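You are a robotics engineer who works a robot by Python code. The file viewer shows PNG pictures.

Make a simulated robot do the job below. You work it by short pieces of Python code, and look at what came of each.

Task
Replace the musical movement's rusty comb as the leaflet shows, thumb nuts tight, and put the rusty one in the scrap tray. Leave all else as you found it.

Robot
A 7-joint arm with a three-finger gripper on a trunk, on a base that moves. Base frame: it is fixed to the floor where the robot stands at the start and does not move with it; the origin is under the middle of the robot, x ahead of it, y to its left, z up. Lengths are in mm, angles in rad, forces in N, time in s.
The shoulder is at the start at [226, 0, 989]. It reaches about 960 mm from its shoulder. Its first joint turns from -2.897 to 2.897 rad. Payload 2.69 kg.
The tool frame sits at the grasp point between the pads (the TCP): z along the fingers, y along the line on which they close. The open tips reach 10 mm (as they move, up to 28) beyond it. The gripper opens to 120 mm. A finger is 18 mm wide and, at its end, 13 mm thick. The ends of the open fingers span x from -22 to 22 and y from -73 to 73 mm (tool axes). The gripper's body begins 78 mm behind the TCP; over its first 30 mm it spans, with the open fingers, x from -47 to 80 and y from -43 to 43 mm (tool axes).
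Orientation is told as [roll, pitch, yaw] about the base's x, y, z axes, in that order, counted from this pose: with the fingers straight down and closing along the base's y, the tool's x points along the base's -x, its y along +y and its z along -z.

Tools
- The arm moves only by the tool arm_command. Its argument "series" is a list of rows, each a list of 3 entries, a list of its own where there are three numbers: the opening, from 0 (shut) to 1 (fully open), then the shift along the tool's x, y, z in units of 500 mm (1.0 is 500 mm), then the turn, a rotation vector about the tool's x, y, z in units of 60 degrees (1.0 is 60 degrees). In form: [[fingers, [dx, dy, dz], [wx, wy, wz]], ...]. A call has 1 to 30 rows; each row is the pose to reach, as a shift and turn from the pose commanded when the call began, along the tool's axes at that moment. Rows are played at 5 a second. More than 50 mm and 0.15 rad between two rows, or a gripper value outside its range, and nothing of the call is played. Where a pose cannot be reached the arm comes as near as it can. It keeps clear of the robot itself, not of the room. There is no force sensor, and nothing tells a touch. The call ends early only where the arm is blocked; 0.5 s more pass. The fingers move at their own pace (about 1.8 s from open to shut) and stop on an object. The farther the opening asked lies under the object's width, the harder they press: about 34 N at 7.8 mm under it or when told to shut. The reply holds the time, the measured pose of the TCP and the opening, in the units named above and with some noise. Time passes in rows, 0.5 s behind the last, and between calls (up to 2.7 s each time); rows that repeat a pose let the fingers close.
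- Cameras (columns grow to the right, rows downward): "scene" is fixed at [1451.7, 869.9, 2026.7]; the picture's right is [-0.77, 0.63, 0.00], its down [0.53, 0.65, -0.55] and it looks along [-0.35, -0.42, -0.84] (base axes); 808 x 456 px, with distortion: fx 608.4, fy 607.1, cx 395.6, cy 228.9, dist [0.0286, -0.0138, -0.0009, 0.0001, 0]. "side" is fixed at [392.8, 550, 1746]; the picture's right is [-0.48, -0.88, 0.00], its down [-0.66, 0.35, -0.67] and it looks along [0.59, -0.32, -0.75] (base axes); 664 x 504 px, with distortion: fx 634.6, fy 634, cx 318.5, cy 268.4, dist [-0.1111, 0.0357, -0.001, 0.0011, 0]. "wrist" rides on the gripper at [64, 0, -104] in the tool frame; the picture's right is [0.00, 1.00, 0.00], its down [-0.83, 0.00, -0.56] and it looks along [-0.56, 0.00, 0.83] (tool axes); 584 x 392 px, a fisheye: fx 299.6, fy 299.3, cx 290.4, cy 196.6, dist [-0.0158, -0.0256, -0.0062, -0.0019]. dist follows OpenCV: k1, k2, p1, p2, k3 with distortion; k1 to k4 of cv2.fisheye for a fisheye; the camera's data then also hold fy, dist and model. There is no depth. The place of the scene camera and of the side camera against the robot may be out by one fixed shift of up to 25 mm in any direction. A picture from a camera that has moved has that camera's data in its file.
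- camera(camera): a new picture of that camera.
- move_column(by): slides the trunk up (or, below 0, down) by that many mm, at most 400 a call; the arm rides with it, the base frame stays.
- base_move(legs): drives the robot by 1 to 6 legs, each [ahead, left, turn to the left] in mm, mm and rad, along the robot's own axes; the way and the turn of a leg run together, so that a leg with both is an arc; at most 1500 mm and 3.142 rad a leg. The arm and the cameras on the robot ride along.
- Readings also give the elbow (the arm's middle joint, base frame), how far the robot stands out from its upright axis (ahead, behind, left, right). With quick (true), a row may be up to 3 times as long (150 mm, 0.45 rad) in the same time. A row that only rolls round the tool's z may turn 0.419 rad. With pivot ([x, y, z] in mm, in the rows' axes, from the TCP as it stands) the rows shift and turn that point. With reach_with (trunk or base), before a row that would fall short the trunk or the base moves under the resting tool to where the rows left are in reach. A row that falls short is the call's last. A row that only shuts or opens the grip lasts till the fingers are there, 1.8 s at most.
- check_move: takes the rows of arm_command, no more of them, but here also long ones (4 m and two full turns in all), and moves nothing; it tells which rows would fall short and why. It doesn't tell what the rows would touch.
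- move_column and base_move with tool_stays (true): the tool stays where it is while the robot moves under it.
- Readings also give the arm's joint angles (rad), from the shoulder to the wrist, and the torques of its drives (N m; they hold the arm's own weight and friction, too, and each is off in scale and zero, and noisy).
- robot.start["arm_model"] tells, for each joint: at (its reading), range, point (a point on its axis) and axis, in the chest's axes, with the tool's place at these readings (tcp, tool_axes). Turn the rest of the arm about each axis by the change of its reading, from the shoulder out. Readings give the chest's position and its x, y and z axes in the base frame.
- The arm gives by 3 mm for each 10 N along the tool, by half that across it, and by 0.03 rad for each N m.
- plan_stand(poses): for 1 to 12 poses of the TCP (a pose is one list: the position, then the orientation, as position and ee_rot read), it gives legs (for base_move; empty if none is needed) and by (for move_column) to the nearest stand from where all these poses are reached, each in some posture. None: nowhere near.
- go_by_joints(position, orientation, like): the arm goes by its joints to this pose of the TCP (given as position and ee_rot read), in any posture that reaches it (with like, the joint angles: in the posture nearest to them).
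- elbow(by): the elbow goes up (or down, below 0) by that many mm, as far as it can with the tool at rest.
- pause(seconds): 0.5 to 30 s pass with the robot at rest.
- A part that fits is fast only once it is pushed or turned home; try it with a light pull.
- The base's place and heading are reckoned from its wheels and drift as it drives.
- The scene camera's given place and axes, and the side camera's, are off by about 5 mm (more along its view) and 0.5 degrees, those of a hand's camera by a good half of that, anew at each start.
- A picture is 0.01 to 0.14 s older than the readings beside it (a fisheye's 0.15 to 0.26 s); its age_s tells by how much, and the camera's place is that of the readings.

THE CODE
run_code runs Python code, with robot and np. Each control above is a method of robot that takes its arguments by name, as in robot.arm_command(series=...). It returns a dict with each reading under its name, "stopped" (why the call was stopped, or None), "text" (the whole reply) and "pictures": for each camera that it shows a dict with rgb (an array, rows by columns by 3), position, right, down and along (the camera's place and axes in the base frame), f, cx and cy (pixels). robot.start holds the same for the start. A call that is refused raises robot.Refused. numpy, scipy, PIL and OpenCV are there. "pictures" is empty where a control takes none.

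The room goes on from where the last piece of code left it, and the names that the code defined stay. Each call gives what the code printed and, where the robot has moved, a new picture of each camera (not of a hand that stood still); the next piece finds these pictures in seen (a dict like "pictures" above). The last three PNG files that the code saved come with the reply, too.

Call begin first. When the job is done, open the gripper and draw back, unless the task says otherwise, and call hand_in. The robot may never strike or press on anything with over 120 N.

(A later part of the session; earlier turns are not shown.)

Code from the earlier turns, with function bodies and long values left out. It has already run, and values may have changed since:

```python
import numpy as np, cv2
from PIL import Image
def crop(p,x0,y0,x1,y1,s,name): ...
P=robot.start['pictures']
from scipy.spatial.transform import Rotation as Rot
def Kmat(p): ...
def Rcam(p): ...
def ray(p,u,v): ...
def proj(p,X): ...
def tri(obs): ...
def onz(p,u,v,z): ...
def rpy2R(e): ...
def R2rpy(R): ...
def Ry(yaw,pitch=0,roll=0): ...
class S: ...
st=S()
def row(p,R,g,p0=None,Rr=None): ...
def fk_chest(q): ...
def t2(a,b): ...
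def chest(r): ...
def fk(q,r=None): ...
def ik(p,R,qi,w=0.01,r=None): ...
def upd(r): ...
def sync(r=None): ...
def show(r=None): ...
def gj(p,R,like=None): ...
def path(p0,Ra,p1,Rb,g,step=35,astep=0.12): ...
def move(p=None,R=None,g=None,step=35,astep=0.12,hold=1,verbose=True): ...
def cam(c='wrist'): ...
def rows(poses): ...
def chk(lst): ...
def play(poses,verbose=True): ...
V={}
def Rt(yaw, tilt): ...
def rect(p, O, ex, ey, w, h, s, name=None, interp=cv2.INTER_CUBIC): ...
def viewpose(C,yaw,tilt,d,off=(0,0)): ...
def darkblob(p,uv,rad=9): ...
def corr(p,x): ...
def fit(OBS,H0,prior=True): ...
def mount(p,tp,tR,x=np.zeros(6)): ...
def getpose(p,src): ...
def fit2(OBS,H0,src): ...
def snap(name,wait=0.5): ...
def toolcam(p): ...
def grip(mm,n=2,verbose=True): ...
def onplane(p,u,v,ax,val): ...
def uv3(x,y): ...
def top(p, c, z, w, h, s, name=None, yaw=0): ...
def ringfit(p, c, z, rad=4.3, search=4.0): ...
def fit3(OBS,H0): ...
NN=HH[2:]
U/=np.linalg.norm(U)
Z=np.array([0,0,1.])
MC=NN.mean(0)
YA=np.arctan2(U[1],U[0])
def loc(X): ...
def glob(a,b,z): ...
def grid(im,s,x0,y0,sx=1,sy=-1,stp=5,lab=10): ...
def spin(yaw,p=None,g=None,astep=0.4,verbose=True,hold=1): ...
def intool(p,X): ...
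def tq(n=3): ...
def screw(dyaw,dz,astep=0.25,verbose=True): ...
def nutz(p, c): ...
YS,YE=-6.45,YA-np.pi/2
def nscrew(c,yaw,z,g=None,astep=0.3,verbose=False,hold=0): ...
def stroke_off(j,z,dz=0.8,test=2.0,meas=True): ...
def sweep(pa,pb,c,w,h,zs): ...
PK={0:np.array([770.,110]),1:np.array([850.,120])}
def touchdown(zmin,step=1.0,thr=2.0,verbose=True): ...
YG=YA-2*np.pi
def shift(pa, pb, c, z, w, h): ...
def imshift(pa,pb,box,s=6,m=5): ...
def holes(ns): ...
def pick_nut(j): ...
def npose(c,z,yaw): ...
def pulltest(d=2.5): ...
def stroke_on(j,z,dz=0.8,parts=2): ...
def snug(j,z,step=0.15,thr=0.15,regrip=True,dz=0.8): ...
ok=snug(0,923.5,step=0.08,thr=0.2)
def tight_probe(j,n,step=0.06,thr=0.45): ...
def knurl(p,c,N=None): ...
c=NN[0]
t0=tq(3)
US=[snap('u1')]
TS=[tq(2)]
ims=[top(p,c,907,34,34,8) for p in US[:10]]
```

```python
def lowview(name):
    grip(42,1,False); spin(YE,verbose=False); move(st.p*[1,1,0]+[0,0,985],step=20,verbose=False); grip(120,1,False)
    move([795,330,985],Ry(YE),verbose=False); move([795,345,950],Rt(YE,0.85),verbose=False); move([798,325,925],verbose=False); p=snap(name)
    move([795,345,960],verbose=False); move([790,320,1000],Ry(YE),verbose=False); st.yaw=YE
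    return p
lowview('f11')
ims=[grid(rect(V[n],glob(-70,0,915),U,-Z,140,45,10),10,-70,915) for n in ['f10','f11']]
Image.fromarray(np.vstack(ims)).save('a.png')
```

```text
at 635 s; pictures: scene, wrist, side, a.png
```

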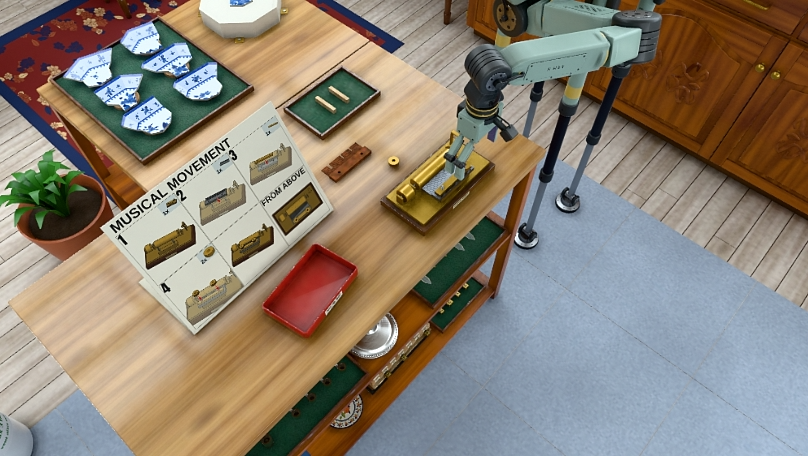

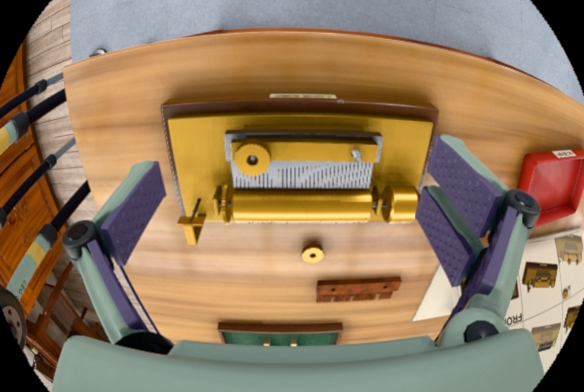

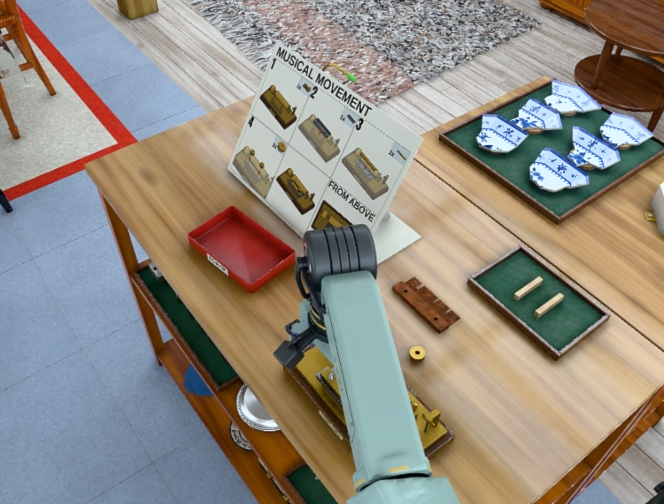

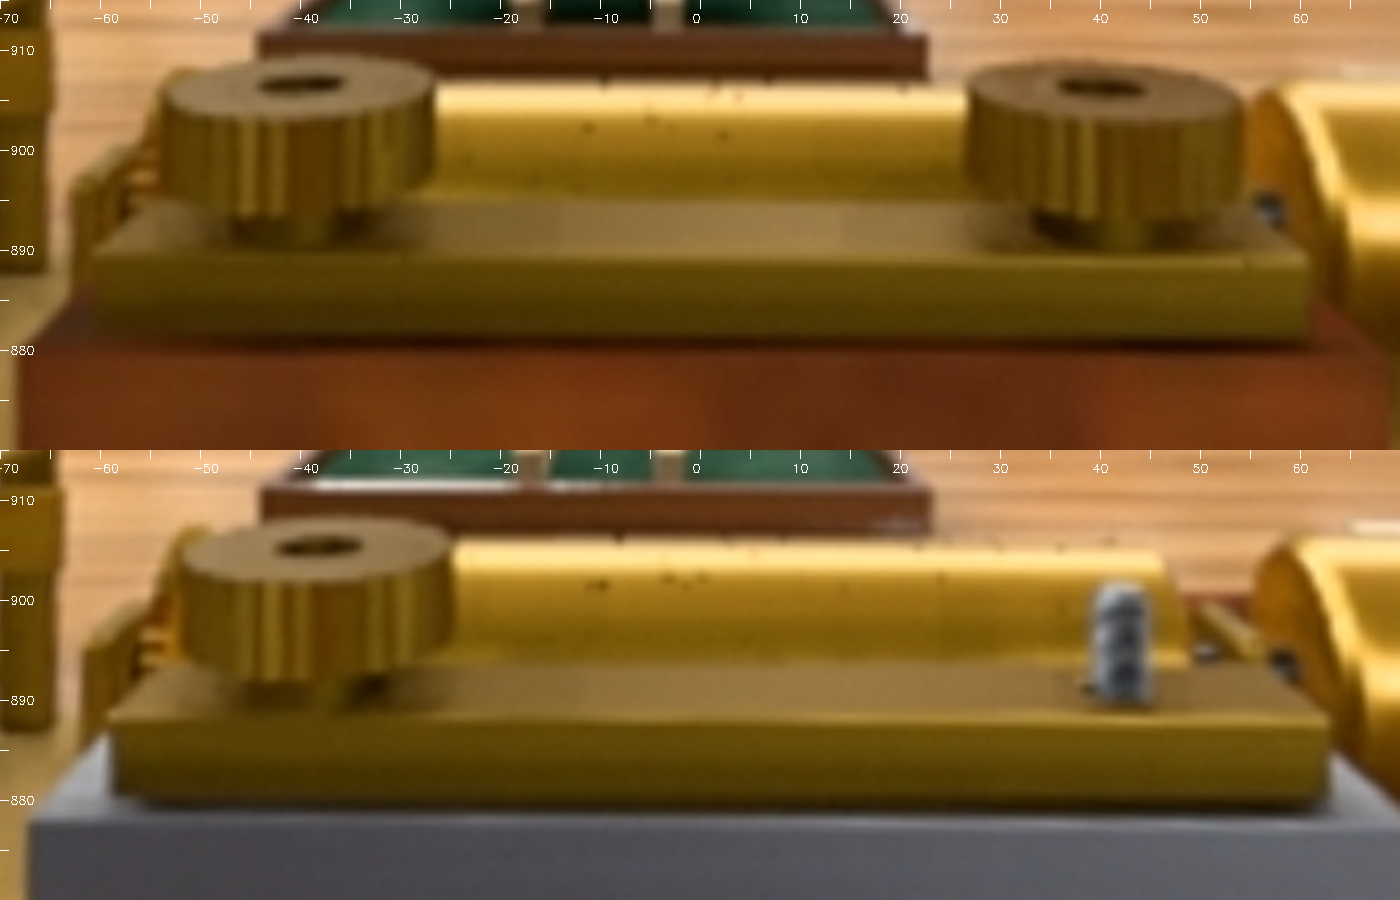

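```python
def unwrap(p,c,a0,a1,r0=11,r1=18,s=10,n=900):
    X,_=ringfit(p,c,c[2]); th=np.linspace(a0,a1,n); rr=np.arange(r0,r1,1/s)
    P_=X+rr[:,None,None]*np.stack([np.cos(th),np.sin(th),0*th],1)[None]
    uv=proj(p,P_.reshape(-1,3)).reshape(len(rr),n,2).astype(np.float32)
    return cv2.remap(p['rgb'],uv[...,0],uv[...,1],cv2.INTER_CUBIC)
ims=[np.hstack([unwrap(p,NN[0],0.7,2.7,n=600),unwrap(p,NN[0],-2.4,-0.4,n=600)]) for p in US]
im=np.vstack(ims).copy()
for x in range(0,1200,150): im[::3,x]=(0,255,255)
Image.fromarray(im).save('a.png')
for cn in ['scene','side']:
    p=cam(cn); q=P[cn]
    box=(378,195,430,240) if cn=='scene' else (370,440,460,492)
    print(cn,imshift(q,p,box))
```

```text
scene (array([0., 0.]), 1.0)
side (array([5.  , 2.67]), 0.23)
at 635 s; pictures: a.png
```

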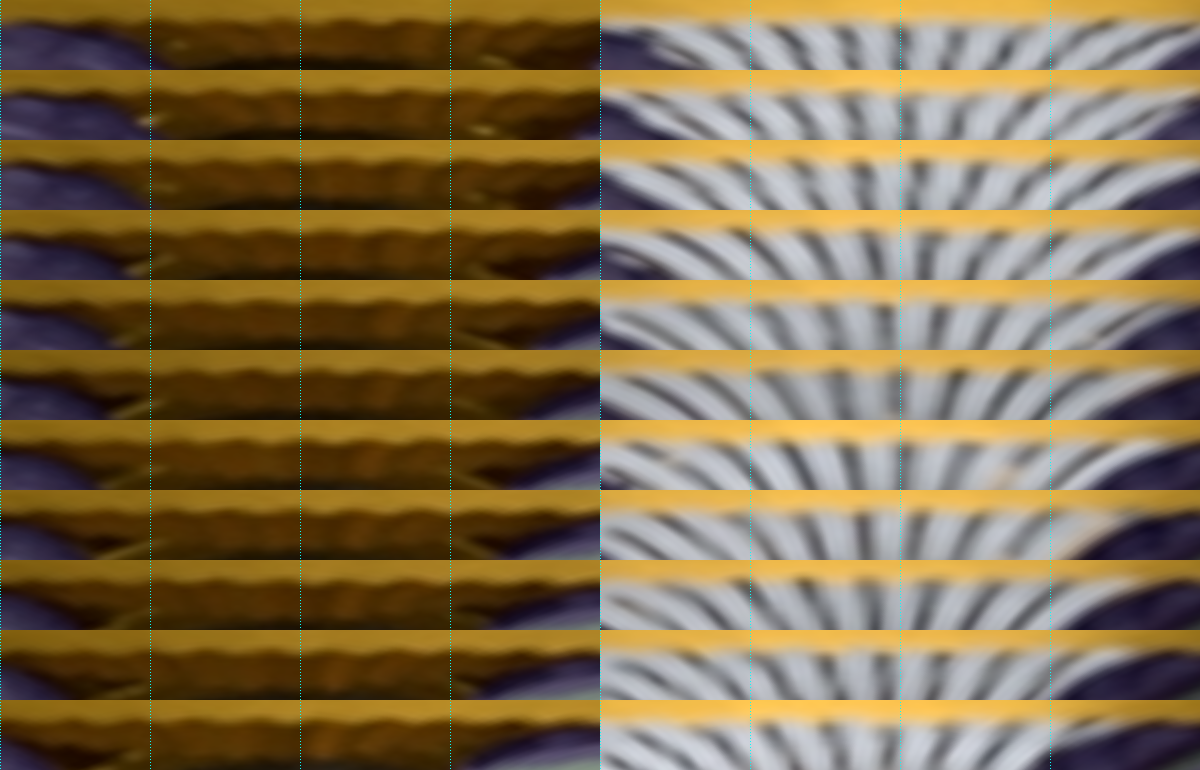

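```python
from scipy.ndimage import gaussian_filter1d as gf
def knurl2(p,c,N=30):
    X,_=ringfit(p,c,c[2]); th=np.arange(720)*2*np.pi/720; rr=np.arange(12.4,14.0,0.2)
    P_=X+rr[:,None,None]*np.stack([np.cos(th),np.sin(th),0*th],1)[None]
    uv=proj(p,P_.reshape(-1,3)).reshape(len(rr),720,2).astype(np.float32)
    g=cv2.remap(p['rgb'].astype(np.float32),uv[...,0],uv[...,1],cv2.INTER_CUBIC); g=g[...,1].mean(0)
    d=p['position'][:2]-X[:2]; a0=np.arctan2(d[1],d[0]); da=(th-a0+np.pi)%(2*np.pi)-np.pi
    w=np.clip(1-(da/0.9)**2,0,1); g=g-gf(g,14,mode='wrap')
    F=(g*w*np.exp(-1j*N*th)).sum()/w.sum(); return -np.angle(F),abs(F)
ph=np.array([knurl2(p,NN[0]) for p in US]); print(np.round(np.unwrap(ph[:,0])/30*1000),ph[:,1])
```

```text
[  73.   66.   56.   24.    2.  -29.  -70. -103. -140. -180. -218.] [4.39 4.16 4.   4.21 4.35 4.66 4.85 4.42 4.15 4.1  4.35]
at 635 s; pictures: none, as the robot has not moved
```

```python
def goto_nut(j,yaw=YE):
    st.ecc=np.array([0,0.6,0]); move(npose(NN[j],985,YE)[0],verbose=False); grip(40,1,False); move(npose(NN[j],940,YE)[0],step=15,verbose=False); move(npose(NN[j],923.5,YE)[0],step=6,verbose=False)
    if yaw!=YE: nscrew(NN[j],yaw,923.5,astep=0.3)
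    p=snap('u0'); X=ringfit(p,NN[j],907)[0]; print('nut seen at',X,intool(p,X))
def tighten(j,n,step=0.08,thr=0.4):
    c=NN[j]; t0=tq(4)[6]; grip(15,2,False); p=snap('u1'); ph=[knurl2(p,c)[0]]; y0=st.yaw
    for k in range(n):
        if st.yaw-step<YS: break
        r=nscrew(c,st.yaw-step,923.5,astep=0.1); t=r['joint torques']; p=snap('u2'); t2=st.last['joint torques']; a,m=knurl2(p,c); ph.append(a)
        print('hand %.2f nut %.2f (%.1f) tq %.2f %.2f'%(y0-st.yaw,-(np.unwrap(ph)[-1]-ph[0])/30,m,t[6]-t0,t2[6]-t0),t[4:6],intool(p,ringfit(p,c,907)[0])[:2],r['finger_gap'])
        if t[6]-t0>thr: return True
    return False
goto_nut(0,YE+0.4)
print(tighten(0,20))
```

```text
nut seen at [766.74 280.32 907.  ] [ 0.37  1.78 16.5 ]
hand 0.08 nut 0.02 (4.0) tq 0.11 0.10 [-0.16, 1.19] [1.03 0.64] 25.2
hand 0.16 nut 0.02 (3.6) tq 0.10 0.06 [-0.21, 1.05] [0.94 0.78] 25.2
hand 0.24 nut 0.03 (4.1) tq 0.11 0.08 [-0.37, 0.11] [0.79 0.79] 25.2
hand 0.32 nut 0.04 (4.1) tq 0.11 0.10 [-0.46, 0.18] [0.56 0.67] 25.2
hand 0.40 nut 0.05 (4.3) tq 0.15 0.11 [-1.26, 0.4] [0.32 0.59] 25.2
hand 0.48 nut 0.06 (4.7) tq 0.17 0.11 [-1.38, 0.34] [-0.05  0.41] 25.2
hand 0.56 nut 0.07 (4.1) tq 0.10 0.12 [-1.58, 0.58] [-0.44  0.29] 25.2
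hand 0.64 nut 0.08 (3.7) tq 0.11 0.11 [-1.93, 0.6] [-0.62 -0.03] 25.2
hand 0.72 nut 0.14 (3.3) tq 0.29 0.12 [-1.87, 0.61] [-0.42 -0.03] 24.8
hand 0.80 nut 0.22 (3.1) tq 0.30 0.08 [-2.01, 0.9] [-0.5  -0.11] 24.8
hand 0.88 nut 0.29 (3.9) tq 0.27 0.14 [-2.07, 0.94] [-0.44 -0.11] 25.0
hand 0.96 nut 0.36 (2.1) tq 0.28 0.11 [-2.16, 0.94] [-0.38 -0.12] 25.0
hand 1.04 nut 0.44 (2.3) tq 0.29 0.14 [-2.04, 0.74] [-0.44 -0.09] 25.0
hand 1.12 nut 0.51 (2.2) tq 0.35 0.27 [-1.81, 1.53] [-0.49 -0.05] 25.0
hand 1.20 nut 0.60 (2.2) tq 0.32 0.18 [-1.84, 1.69] [-0.52 -0.18] 25.0
hand 1.28 nut 0.67 (2.4) tq 0.34 0.17 [-2.13, 1.84] [-0.58 -0.14] 25.0
hand 1.36 nut 0.69 (2.1) tq 0.23 0.14 [-1.52, 1.48] [ 0.07 -0.11] 25.7
hand 1.44 nut 0.69 (1.3) tq 0.08 0.11 [-0.76, 0.49] [1.57 0.35] 25.4
hand 1.52 nut 0.70 (1.2) tq 0.28 0.10 [-0.56, 0.22] [1.51 0.5 ] 25.4
hand 1.60 nut 0.70 (1.0) tq 0.14 0.04 [-1.38, 0.59] [1.2  0.64] 25.6
False
at 665 s; pictures: scene, wrist, side
```

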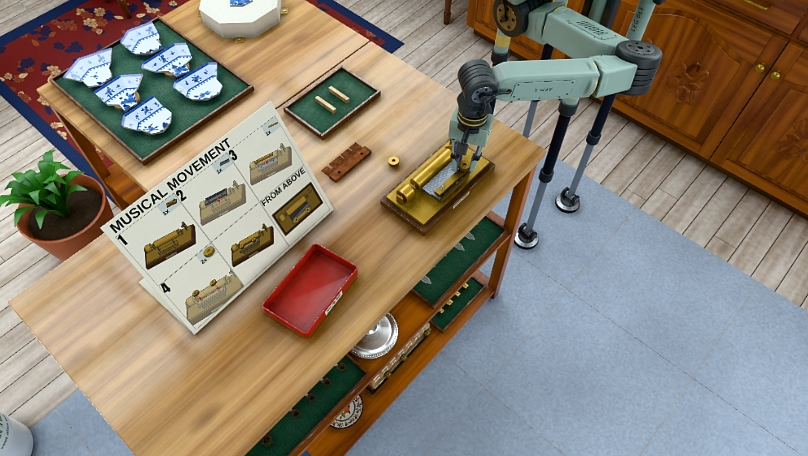

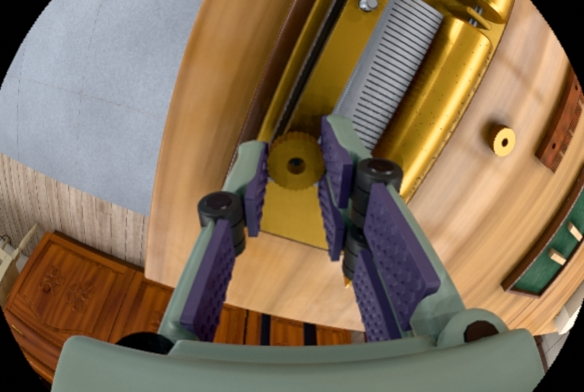

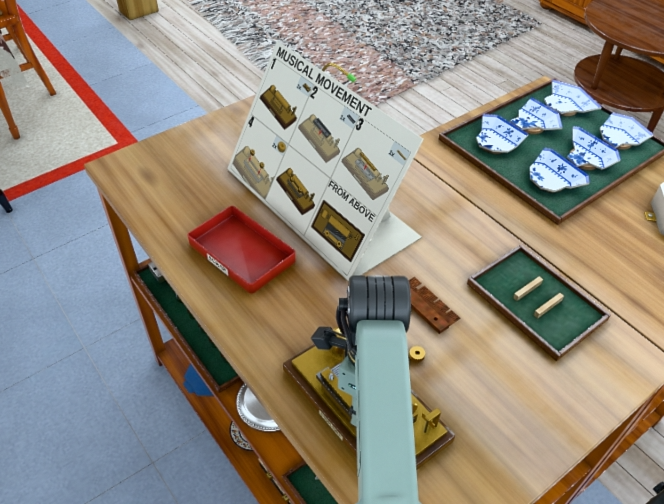

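```python
grip(42,1); nscrew(NN[0],YE,923.5); move(glob(0,-10,985),step=20); grip(120,1); move(glob(0,-10,945)); snap('k1b')
for nm,(c_,z,w,h) in {'left end':(glob(-100,25,0),850,50,30),'right end':(glob(100,25,0),850,50,30),'cyl left':(glob(-70,-59,0),885,26,30),'nutB parked':(np.r_[PK[1],0],835,36,36),'table edge':(glob(0,80,0),821,60,30)}.items():
    print(nm,shift(V['k1'],V['k1b'],c_,z,w,h))
ims=[grid(top(V[n],MC,902,140,40,9,yaw=YA),9,-70,20) for n in ['k1','k1b']]
Image.fromarray(np.vstack(ims)).save('a.png')
print(ringfit(V['k1b'],NN[0],906.9))
```

```text
t 665.6 pos [762.8, 278.3, 923.3] rot [0.005, 0.008, -2.611] gap 41.7 err [-2.83 -1.6  -0.2 ] rerr [-0. -9.  9.] q [-1.55, 1.761, 1.335, 2.016, 1.3, 1.688, -1.035] stop None
t 668.1 pos [805.9, 273.7, 985.9] rot [0.003, 0.0, -1.416] gap 42.4 err [-0.96 -1.78  0.9 ] rerr [ 0. -3.  4.] q [-1.452, 1.974, 1.368, 1.813, 1.131, 1.653, -2.147] stop None
t 669.9 pos [806.7, 273.2, 984.6] rot [0.003, 0.002, -1.416] gap 119.2 err [-0.16 -2.28 -0.4 ] rerr [ 2. -3.  4.] q [-1.452, 1.974, 1.368, 1.815, 1.131, 1.653, -2.149] stop None
t 670.7 pos [803.9, 273.3, 944.1] rot [0.003, 0.002, -1.416] gap 119.2 err [-2.96 -2.18 -0.9 ] rerr [ 2. -3.  4.] q [-1.456, 1.918, 1.421, 1.873, 1.197, 1.602, -2.175] stop None
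left end (array([3. , 1.5]), 0.95)
right end (array([0.33, 0.17]), 0.93)
cyl left (array([2.33, 2.17]), 0.95)
nutB parked (array([1.17, 1.17]), 0.95)
table edge (array([0., 0.]), 1.0)
(array([768.62, 281.19, 906.9 ]), np.float64(60.46573128927821))
at 671 s; pictures: scene, wrist, side, a.png
```

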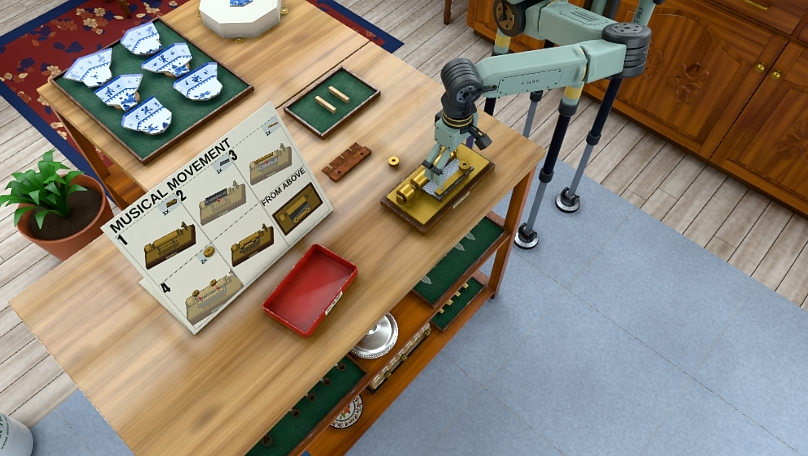

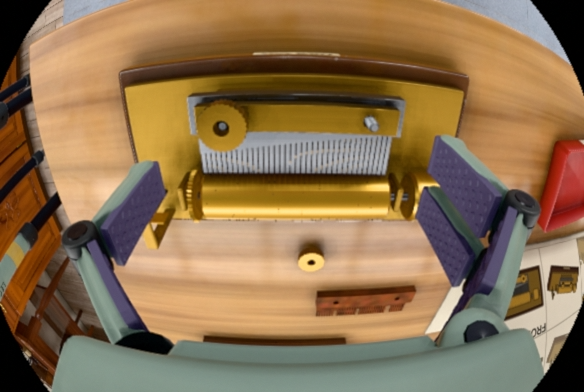

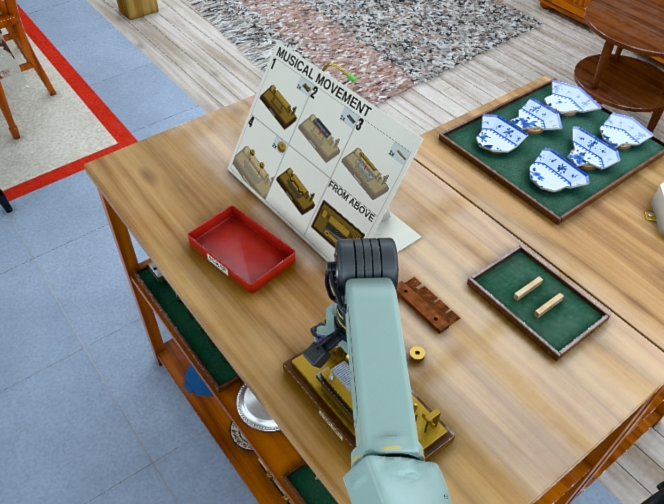

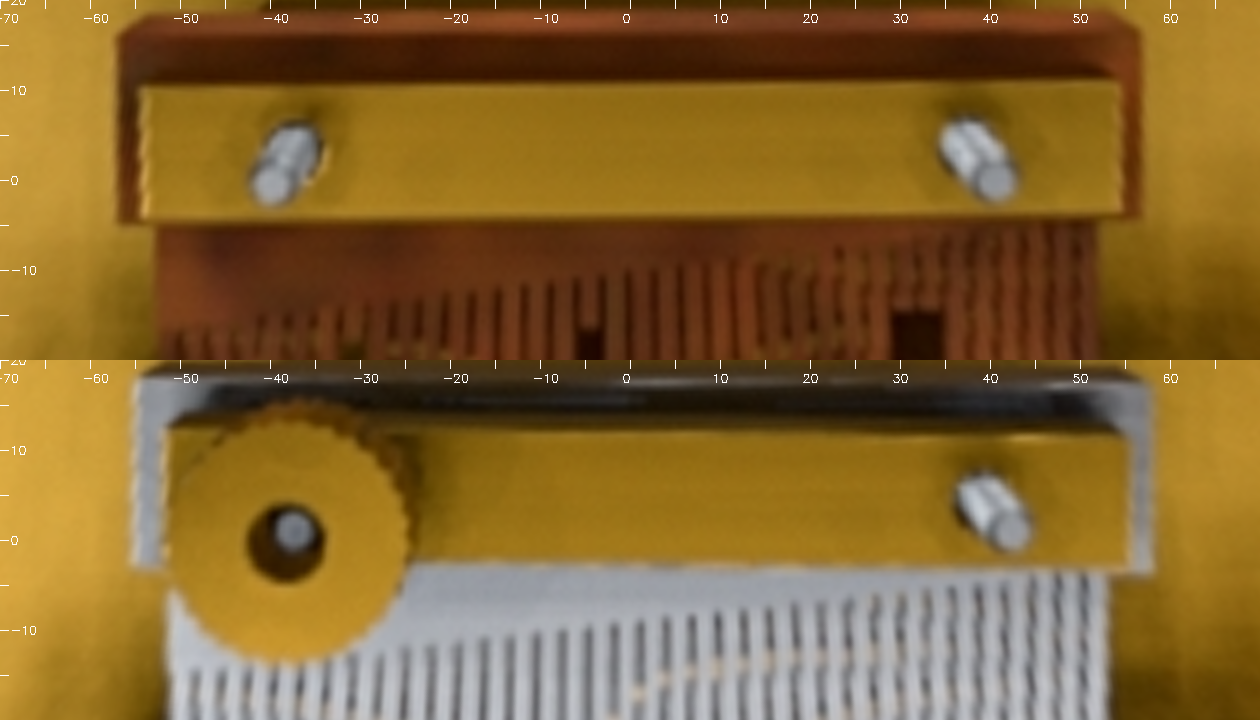

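```python
print(st.last['robot x, y, heading'],st.last['chest position'])
def tipfit(p,c,rad=2.1,search=2.5):
    s=10; im=top(p,c,c[2],16,16,s).astype(np.float32); g=im[...,2]
    gx=cv2.Sobel(g,-1,1,0,ksize=5); gy=cv2.Sobel(g,-1,0,1,ksize=5)
    return im.astype(np.uint8)
SB=NN[1]+[1.6,1.3,-5]
ims=[]
for k,(yaw,off) in enumerate([(YE,0),(YE-np.pi,0),(YG,0)]):
    if k==0: move(np.r_[SB[:2],945],step=20,verbose=False); grip(60,1,False); move(np.r_[SB[:2],940],verbose=False)
    spin(yaw,verbose=False); p=snap('sb%d'%k); ims.append(grid(top(p,SB,902,20,20,20),20,-10,10,stp=1,lab=2))
    print(ringfit(p,NN[0]+[2.3,1.6,0],906.9))
Image.fromarray(np.hstack(ims)).save('a.png')
spin(YE)
```

```text
[169.2, 70.5, -0.002] [293.2, 69.2, 1027.7]
(array([767.92, 280.67, 906.9 ]), np.float64(67.14743334602932))
(array([768.29, 279.42, 906.9 ]), np.float64(32.444978099409624))
(array([769.42, 277.17, 906.9 ]), np.float64(19.08287469053513))
t 683.4 pos [846.2, 290.6, 939.9] rot [0.002, 0.0, -1.411] gap 60.1 err [-0.18 -2.06 -0.1 ] rerr [ 0. -2.  9.] q [-1.358, 1.915, 1.485, 1.71, 1.216, 1.6, -2.103] stop None
at 683 s; pictures: scene, wrist, side, a.png
```

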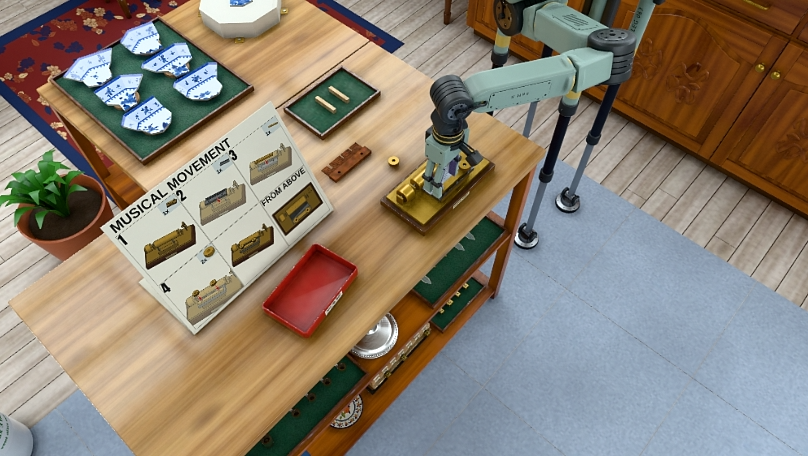

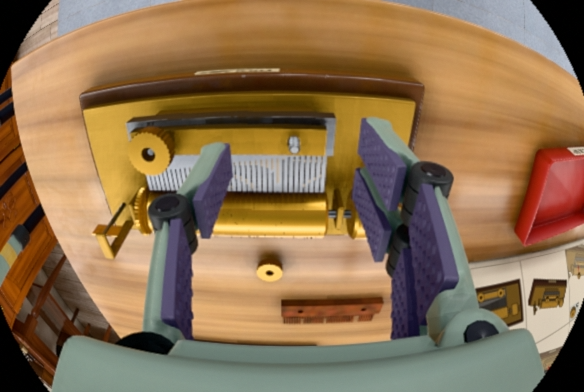

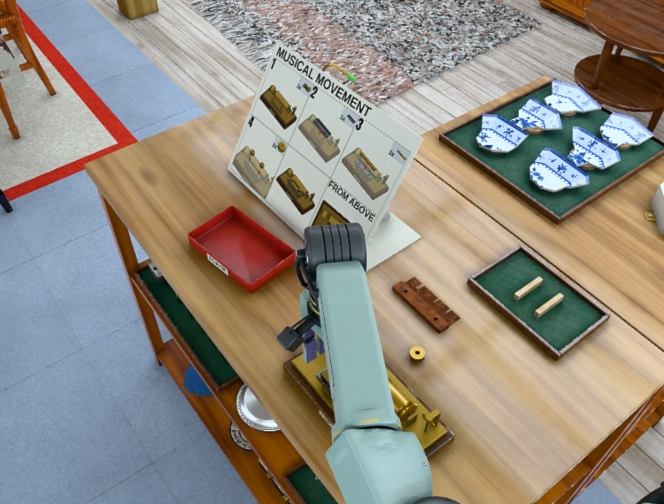

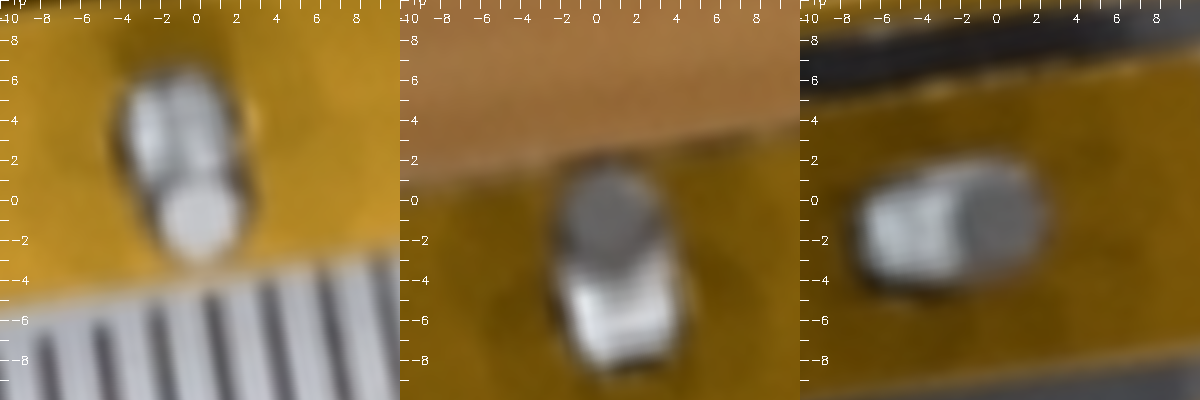

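```python
NN[1][:2]=[846.5,291.7]; NN[0][:2]=[767.7,280.2]
st.ecc=np.array([0,0.6,0]); j=1
move(st.p*[1,1,0]+[0,0,985],verbose=False); grip(42,1,False); move([*PK[j],985],verbose=False); move([*PK[j],875],step=25,verbose=False); p=snap('p1')
X,_=ringfit(p,np.r_[PK[j],835.8],835.8); print('nut at',X)
move(npose(X,858,YE)[0],step=10,verbose=False); move(npose(X,852.2,YE)[0],step=3,verbose=False)
for it in range(2):
    p=snap('p2'); X=ringfit(p,X,835.8)[0]; print(X,intool(p,X)); move(npose(X,852.2,YE)[0],verbose=False)
grip(15,2); move(st.p+[0,0,6],step=3,verbose=False); move(st.p+[0,0,24],step=12,verbose=False); p=snap('p3'); 
E=intool(p,ringfit(p,np.r_[st.p[:2],st.p[2]-16.4],st.p[2]-16.4)[0]); print('in hand',E); st.ecc=np.r_[E[:2],0]
move([*PK[j],985],step=25,verbose=False); move(npose(NN[j],985,YE)[0],step=25,verbose=False); move(npose(NN[j],950,YE)[0],step=12,verbose=False); snap('p4')
move(npose(NN[j],936,YE)[0],step=5)
ok=touchdown(923,step=0.9,thr=4.0); print('touch',ok); snap('p5')
```

```text
nut at [850.94 120.69 835.8 ]
[849.62 121.   835.8 ] [ 0.51 -0.65 16.4 ]
[849.69 121.44 835.8 ] [ 0.42  0.73 16.4 ]
t 693.6 pos [850.0, 118.9, 852.5] rot [0.002, -0.002, -1.412] gap 25.1 err [ 0.91 -2.45  0.3 ] rerr [-2. -2.  8.] q [-1.098, 1.826, 1.587, 1.95, 1.339, 1.459, -2.566] stop None
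in hand [ 0.36 -0.26 16.4 ]
t 701.5 pos [845.6, 289.0, 935.7] rot [0.002, -0.002, -1.412] gap 25.1 err [-1.21 -2.39 -0.3 ] rerr [-2. -2.  8.] q [-1.349, 1.847, 1.438, 1.716, 1.276, 1.655, -2.126] stop None
cmd 935.1 read 935.9  F 0.0 [-1.31 -2.39] [-0.13, 11.99, -14.84, -1.49, 0.37, -0.26, -0.06] 25.1
cmd 934.2 read 934.0  F -0.6 [-0.01 -1.19] [-0.36, 12.14, -15.17, -1.36, 0.33, -0.17, -0.08] 25.1
cmd 933.3 read 932.5  F -1.2 [-0.71 -1.39] [0.37, 12.3, -15.73, -1.07, 0.31, -0.24, -0.06] 25.1
cmd 932.4 read 932.0  F 1.2 [-1.01 -1.29] [-0.05, 11.89, -14.7, -0.91, 0.32, -0.42, -0.1] 25.1
cmd 931.5 read 932.4  F 1.2 [-1.41 -1.59] [0.01, 11.65, -14.87, -0.96, 0.24, -0.6, 0.01] 25.1
cmd 930.6 read 930.3  F 1.1 [-1.31 -1.29] [0.24, 11.59, -15.07, -0.67, 0.3, -0.31, -0.08] 25.1
cmd 929.7 read 929.8  F -0.6 [-0.01 -0.89] [0.35, 11.93, -15.7, -1.42, 0.17, -0.32, -0.05] 25.1
cmd 928.8 read 929.8  F -1.4 [-0.01 -0.89] [0.15, 12.19, -16.0, -1.59, 0.26, -0.15, -0.09] 25.1
cmd 927.9 read 928.2  F 0.3 [-0.51 -0.59] [0.4, 12.23, -14.93, -1.18, 0.31, -0.39, -0.06] 25.1
cmd 927.0 read 926.2  F 0.3 [-1.11 -0.59] [1.24, 11.89, -15.14, -1.54, 0.01, -0.24, -0.14] 24.7
cmd 926.1 read 926.2  F 1.7 [-1.11 -0.59] [1.8, 11.22, -14.76, -1.38, 0.12, -1.11, -0.06] 24.7
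cmd 925.2 read 926.2  F 4.7 [-1.11 -0.59] [2.28, 10.87, -13.32, -0.43, 0.18, -1.55, -0.05] 24.7
touch True
at 707 s; pictures: scene, wrist, side
```

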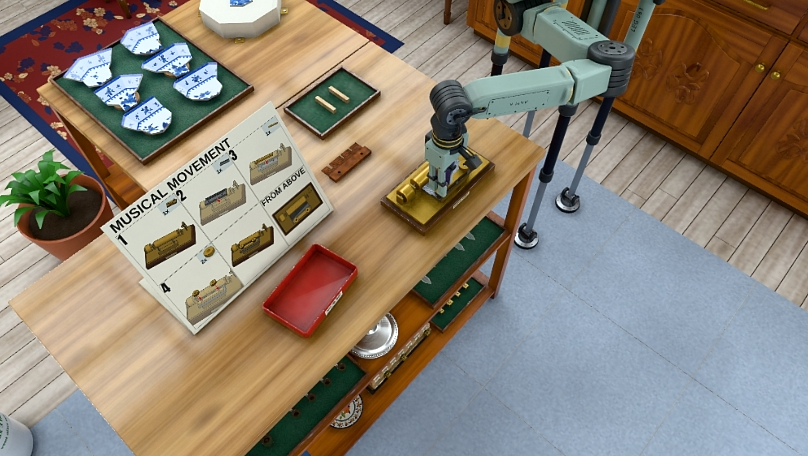

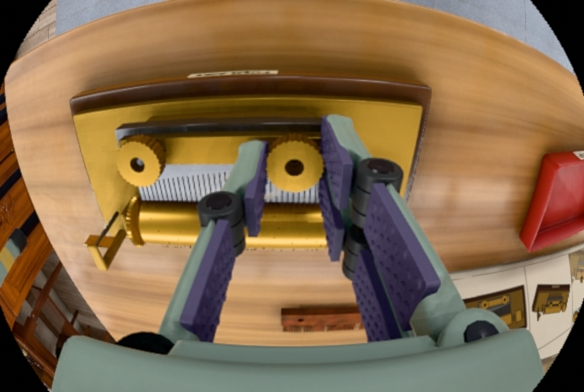

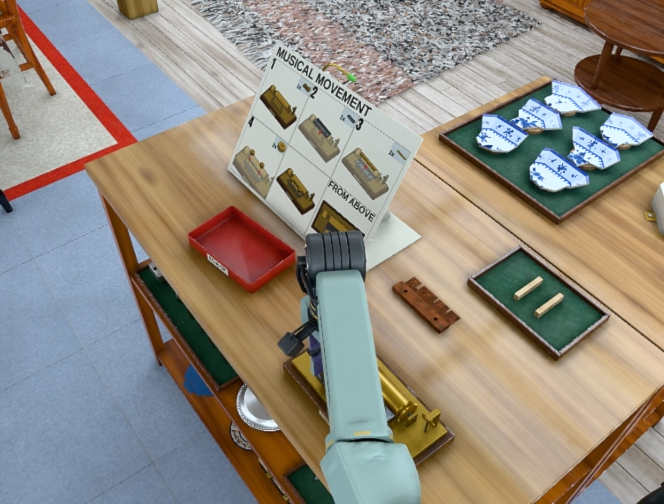

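```python
def jac(q):
    p,R,_=fk(q); J=np.zeros((6,7))
    for i in range(7):
        p2,R2,_=fk(q+np.eye(7)[i]*1e-4); J[:3,i]=(p2+R2[:,2]*22-p-R[:,2]*22)/1e-4/1000; J[3:,i]=Rot.from_matrix(R2@R.T).as_rotvec()/1e-4
    return J
def fext(T,T0):
    J=jac(np.array(st.last['joint angles'])); w=1/np.array([.5,.5,.5,.6,.12,.15,1e3]); return np.linalg.lstsq(J[:3].T*w[:,None],-(np.array(T)-T0)*w,rcond=None)[0]
T0=np.array([0.2,12,-15.3,-1.3,0.28,-0.2,-0.06])
F=fext(tq(3),T0); print(F)
d=F*0.15; NN[1][:2]+=d[:2]; move(npose(NN[1],925.6,YE)[0]); print(fext(tq(3),T0), NN[1])
c=NN[1]
for k in range(1,5):
    r=nscrew(c,YE+(YS-YE)*k/4,925.8-0.2*k,astep=0.2); print(r['position'],r['joint torques'],r['finger_gap'],fext(r['joint torques'],T0))
pulltest(3.5)
```

```text
[-3.37  2.71  4.13]
t 708.7 pos [845.7, 290.8, 926.2] rot [0.0, 0.0, -1.41] gap 24.7 err [-0.61 -0.99  0.6 ] rerr [ 0.  0. 10.] q [-1.351, 1.838, 1.45, 1.724, 1.286, 1.642, -2.129] stop None
[-0.55  0.97  3.89] [845.99 292.11 907.01]
[845.7, 290.6, 925.9] [1.27, 11.53, -14.92, 0.88, -0.34, 0.13, -0.01] 24.7 [2.06 2.16 0.9 ]
[845.5, 290.7, 925.7] [-0.66, 11.42, -13.61, -0.09, 0.19, 0.19, -0.06] 24.7 [ 1.73 -0.35  3.03]
[845.2, 290.9, 925.7] [-1.25, 11.8, -13.47, 0.28, 0.28, 0.73, -0.04] 24.7 [ 3.46 -1.35  2.36]
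[845.3, 290.9, 925.5] [0.49, 11.68, -13.99, -0.36, 0.11, 0.39, 0.01] 24.7 [2.18 0.05 1.93]
pull 3.5 read rise 0.0 [0.44, 11.67, -14.13, -0.21, 0.19, 0.03, -0.07] [0.05, 13.44, -17.89, -0.66, 0.36, -0.28, -0.16]
at 719 s; pictures: scene, wrist, side
```

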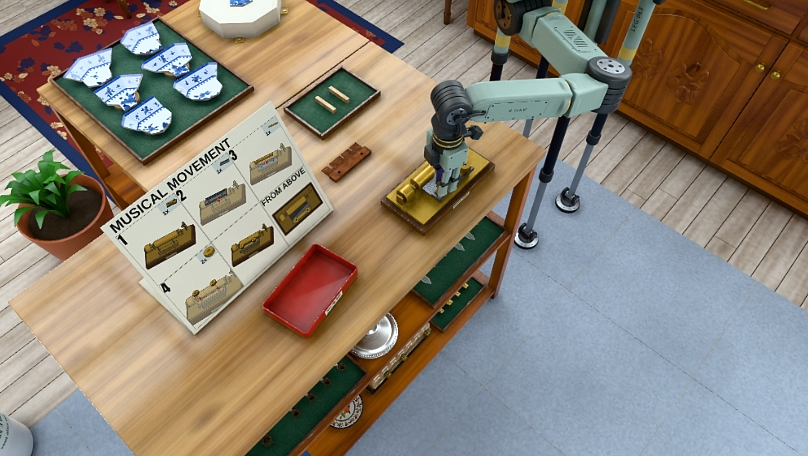

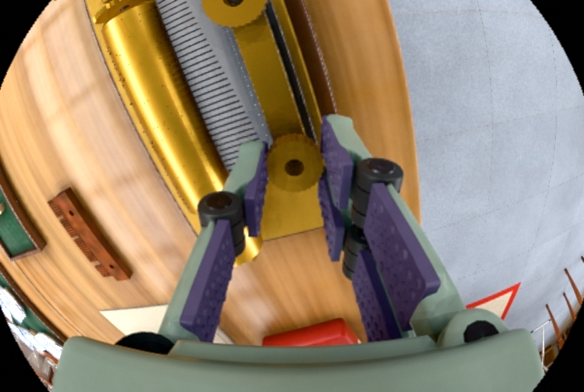

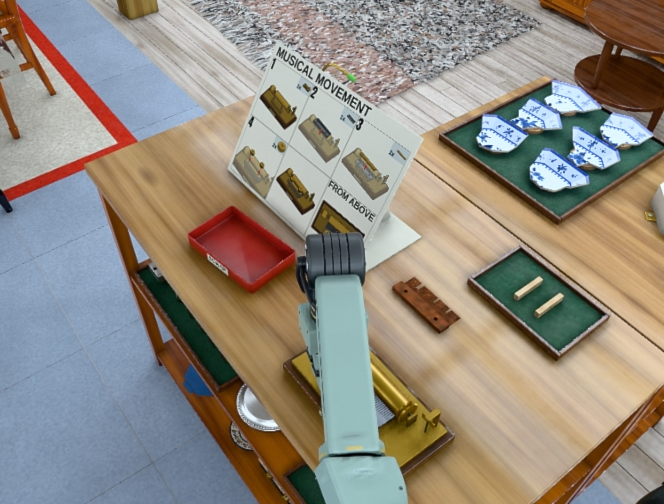

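```python
NN[1][:2]=[846.35,292.05]
move(st.p+[0,0,0.8],verbose=False)
for k in range(1,5):
    if stroke_on(1,927.3-0.8*k,parts=2 if k<4 else 6): break
```

```text
nut top [846.52 292.09 908.89]
   [846.6, 290.6, 925.6] [0.0, 12.49, -15.45, -0.82, 0.01, 0.12, -0.05] 25.2
   [845.8, 290.2, 925.6] [0.42, 12.19, -15.8, 0.0, 0.61, -0.15, -0.03] 25.2
nut top [846.33 292.05 908.73]
   [844.5, 291.8, 923.4] [1.02, 12.41, -16.3, 0.03, -0.08, -1.14, -0.07] 25.2
   [847.3, 290.1, 924.7] [1.4, 12.22, -16.41, 0.64, -0.45, 0.26, -0.02] 25.2
nut top [846.16 292.01 908.34]
   [845.9, 291.3, 924.8] [-0.84, 12.02, -15.46, -0.82, 0.43, -0.08, -0.03] 25.2
   [845.9, 290.5, 924.1] [1.25, 12.25, -16.68, -0.48, 0.31, -1.2, -0.04] 25.2
nut top [846.45 292.07 905.98]
   [844.5, 290.7, 923.8] [2.01, 11.59, -16.18, -1.47, 0.07, -0.87, -0.05] 25.2
   [845.6, 292.2, 923.1] [1.75, 12.03, -16.43, -0.46, -0.17, -0.95, -0.01] 25.2
   [846.4, 291.8, 922.8] [1.25, 12.13, -16.63, 0.04, 0.06, -1.14, 0.01] 25.2
   [846.9, 291.4, 922.7] [0.56, 11.96, -15.91, -0.43, -0.07, -0.56, 0.01] 25.2
   [847.0, 290.8, 923.3] [0.82, 11.86, -15.77, 0.54, -0.53, 0.04, -0.01] 25.2
   [846.3, 290.3, 923.7] [0.55, 12.41, -15.74, 0.08, 0.32, -0.06, -0.05] 25.2
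at 766 s; pictures: scene, wrist, side
```

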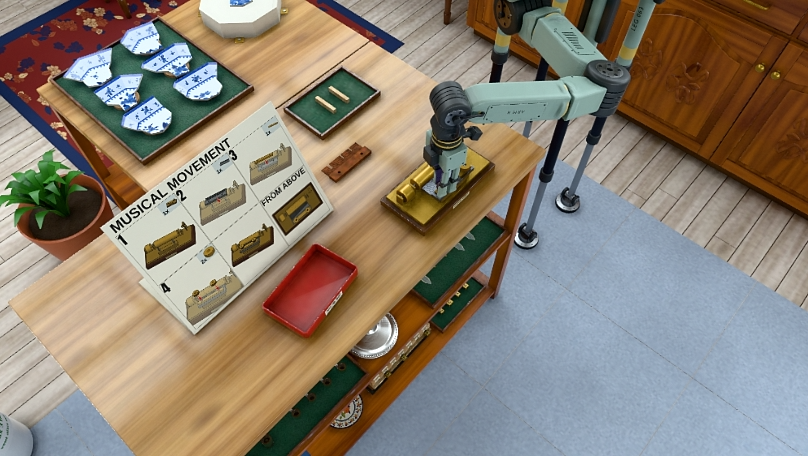

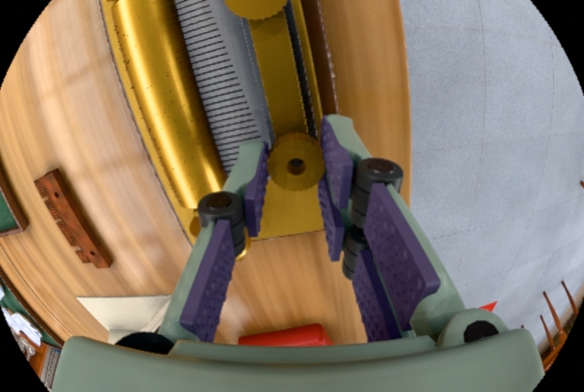

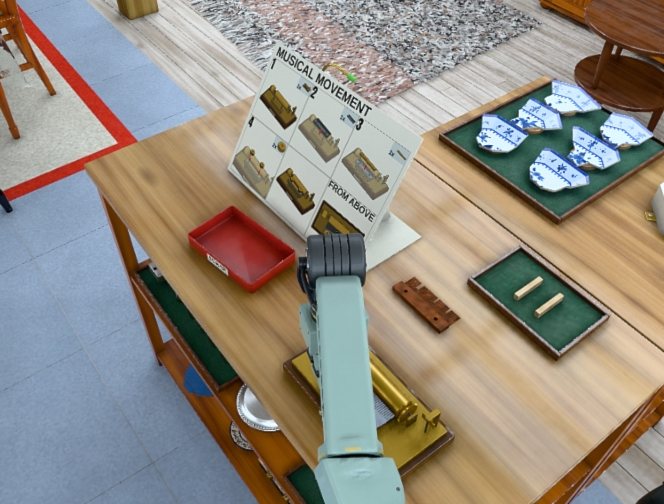

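```python
def regrip_at(j,yaw):
    grip(40,1,False); st.ecc=np.array([0,0.6,0]); nscrew(NN[j],yaw,923.3,astep=0.4); p=snap('u0'); X=ringfit(p,NN[j],906.6)[0]; print('nut seen at',X,intool(p,X))
regrip_at(1,YE+0.5); print(tighten(1,18,thr=0.33))
```

```text
nut seen at [845.91 292.49 906.6 ] [ 0.61  0.52 16.7 ]
hand 0.08 nut 0.08 (3.5) tq 0.12 -0.03 [0.54, -0.44] [0.64 0.64] 25.2
hand 0.16 nut 0.16 (3.9) tq 0.07 -0.03 [0.36, 0.02] [0.75 0.65] 25.2
hand 0.24 nut 0.24 (3.9) tq 0.02 0.02 [0.33, 0.01] [0.71 0.7 ] 25.2
hand 0.32 nut 0.32 (4.1) tq 0.04 0.07 [0.26, -0.07] [0.71 0.65] 25.2
hand 0.40 nut 0.40 (3.8) tq 0.07 0.02 [0.31, -0.07] [0.68 0.71] 25.2
hand 0.48 nut 0.48 (4.2) tq 0.13 0.02 [0.55, -0.23] [0.69 0.66] 25.2
hand 0.56 nut 0.55 (4.0) tq 0.14 0.10 [0.4, -0.13] [0.68 0.72] 25.2
hand 0.64 nut 0.63 (3.8) tq 0.11 0.06 [0.26, -0.88] [0.69 0.67] 25.2
hand 0.72 nut 0.72 (3.2) tq 0.11 0.02 [0.15, -0.81] [0.69 0.61] 25.2
hand 0.80 nut 0.79 (3.1) tq 0.10 0.02 [0.09, -0.97] [0.71 0.68] 25.2
hand 0.88 nut 0.87 (2.9) tq 0.15 0.12 [0.2, -1.26] [0.83 0.6 ] 25.2
hand 0.96 nut 0.94 (2.6) tq 0.18 0.11 [0.3, -0.97] [0.87 0.65] 25.2
hand 1.04 nut 1.03 (2.1) tq 0.16 0.10 [0.19, -1.02] [0.75 0.63] 25.2
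hand 1.12 nut 1.10 (1.9) tq 0.17 0.07 [0.15, -1.22] [0.81 0.68] 25.2
hand 1.20 nut 1.17 (1.8) tq 0.19 0.11 [-0.47, -1.09] [0.88 0.72] 25.2
hand 1.28 nut 1.25 (1.9) tq 0.19 0.08 [-0.41, -1.01] [0.89 0.65] 25.2
hand 1.36 nut 1.32 (2.3) tq 0.20 0.04 [-0.36, -0.95] [0.79 0.66] 25.2
hand 1.44 nut 1.39 (1.9) tq 0.20 0.13 [0.09, -1.21] [0.88 0.68] 25.2
False
at 793 s; pictures: scene, wrist, side
```

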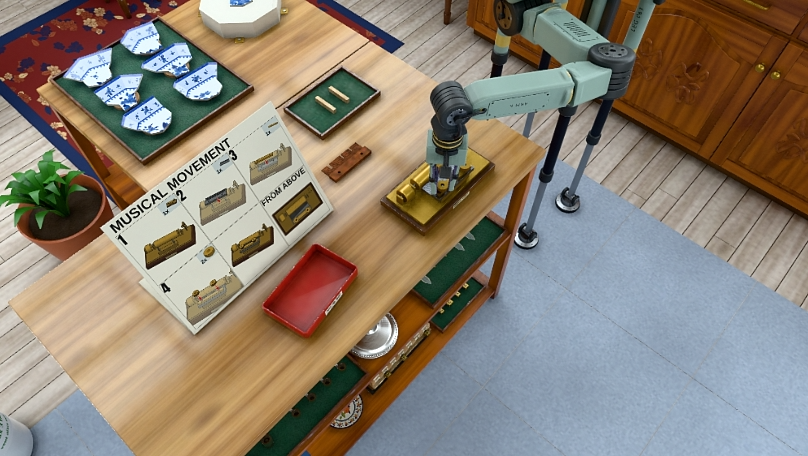

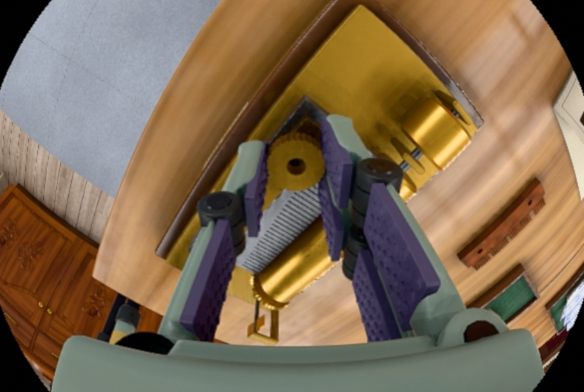

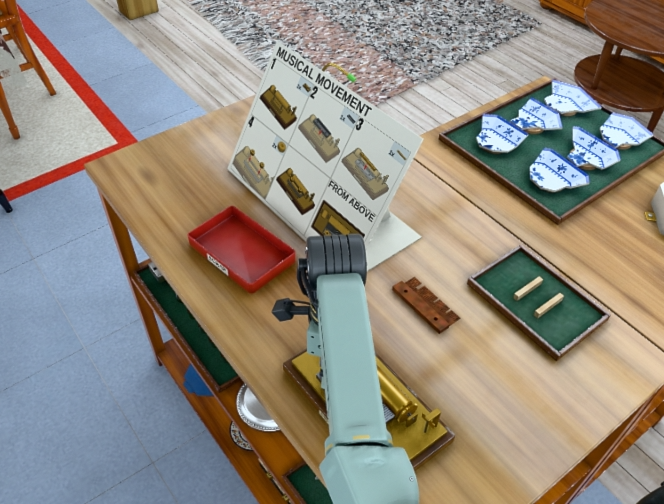

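```python
regrip_at(1,YE+0.5); print(tighten(1,14,thr=0.32))
```

```text
nut seen at [846.04 293.49 906.6 ] [ 1.33  1.22 16.7 ]
hand 0.08 nut 0.01 (3.3) tq 0.15 0.14 [-0.85, -0.71] [0.54 0.57] 25.2
hand 0.16 nut 0.04 (3.7) tq 0.07 0.10 [-0.68, -0.76] [0.08 0.57] 25.2
hand 0.24 nut 0.04 (4.0) tq 0.10 0.12 [-0.87, -1.44] [-0.26  0.42] 25.2
hand 0.32 nut 0.06 (3.9) tq 0.14 0.15 [-0.92, -1.45] [-0.59  0.2 ] 25.2
hand 0.40 nut 0.09 (4.0) tq 0.10 0.11 [-1.41, -1.09] [-0.71  0.1 ] 25.2
hand 0.48 nut 0.18 (4.7) tq 0.14 0.07 [-1.31, 0.01] [-0.73  0.03] 25.2
hand 0.56 nut 0.26 (4.4) tq 0.08 0.10 [-1.24, 0.24] [-0.76 -0.03] 25.2
hand 0.64 nut 0.33 (3.7) tq 0.17 0.11 [-1.39, 0.12] [-0.68  0.03] 25.2
hand 0.72 nut 0.41 (4.0) tq 0.17 0.04 [-1.25, -0.08] [-0.73 -0.04] 25.2
hand 0.80 nut 0.47 (3.6) tq 0.11 0.12 [-1.56, -0.17] [-0.66  0.  ] 25.2
hand 0.88 nut 0.55 (3.2) tq 0.18 0.04 [-1.43, 0.03] [-0.73 -0.06] 25.2
hand 0.96 nut 0.62 (2.6) tq 0.12 0.11 [-2.01, 0.41] [-0.66 -0.04] 25.2
hand 1.04 nut 0.70 (2.2) tq 0.23 0.17 [-2.14, 0.41] [-0.64 -0.15] 25.2
hand 1.12 nut 0.78 (2.2) tq 0.26 0.14 [-1.98, 0.23] [-0.7  -0.09] 25.2
False
at 814 s; pictures: scene, wrist, side
```

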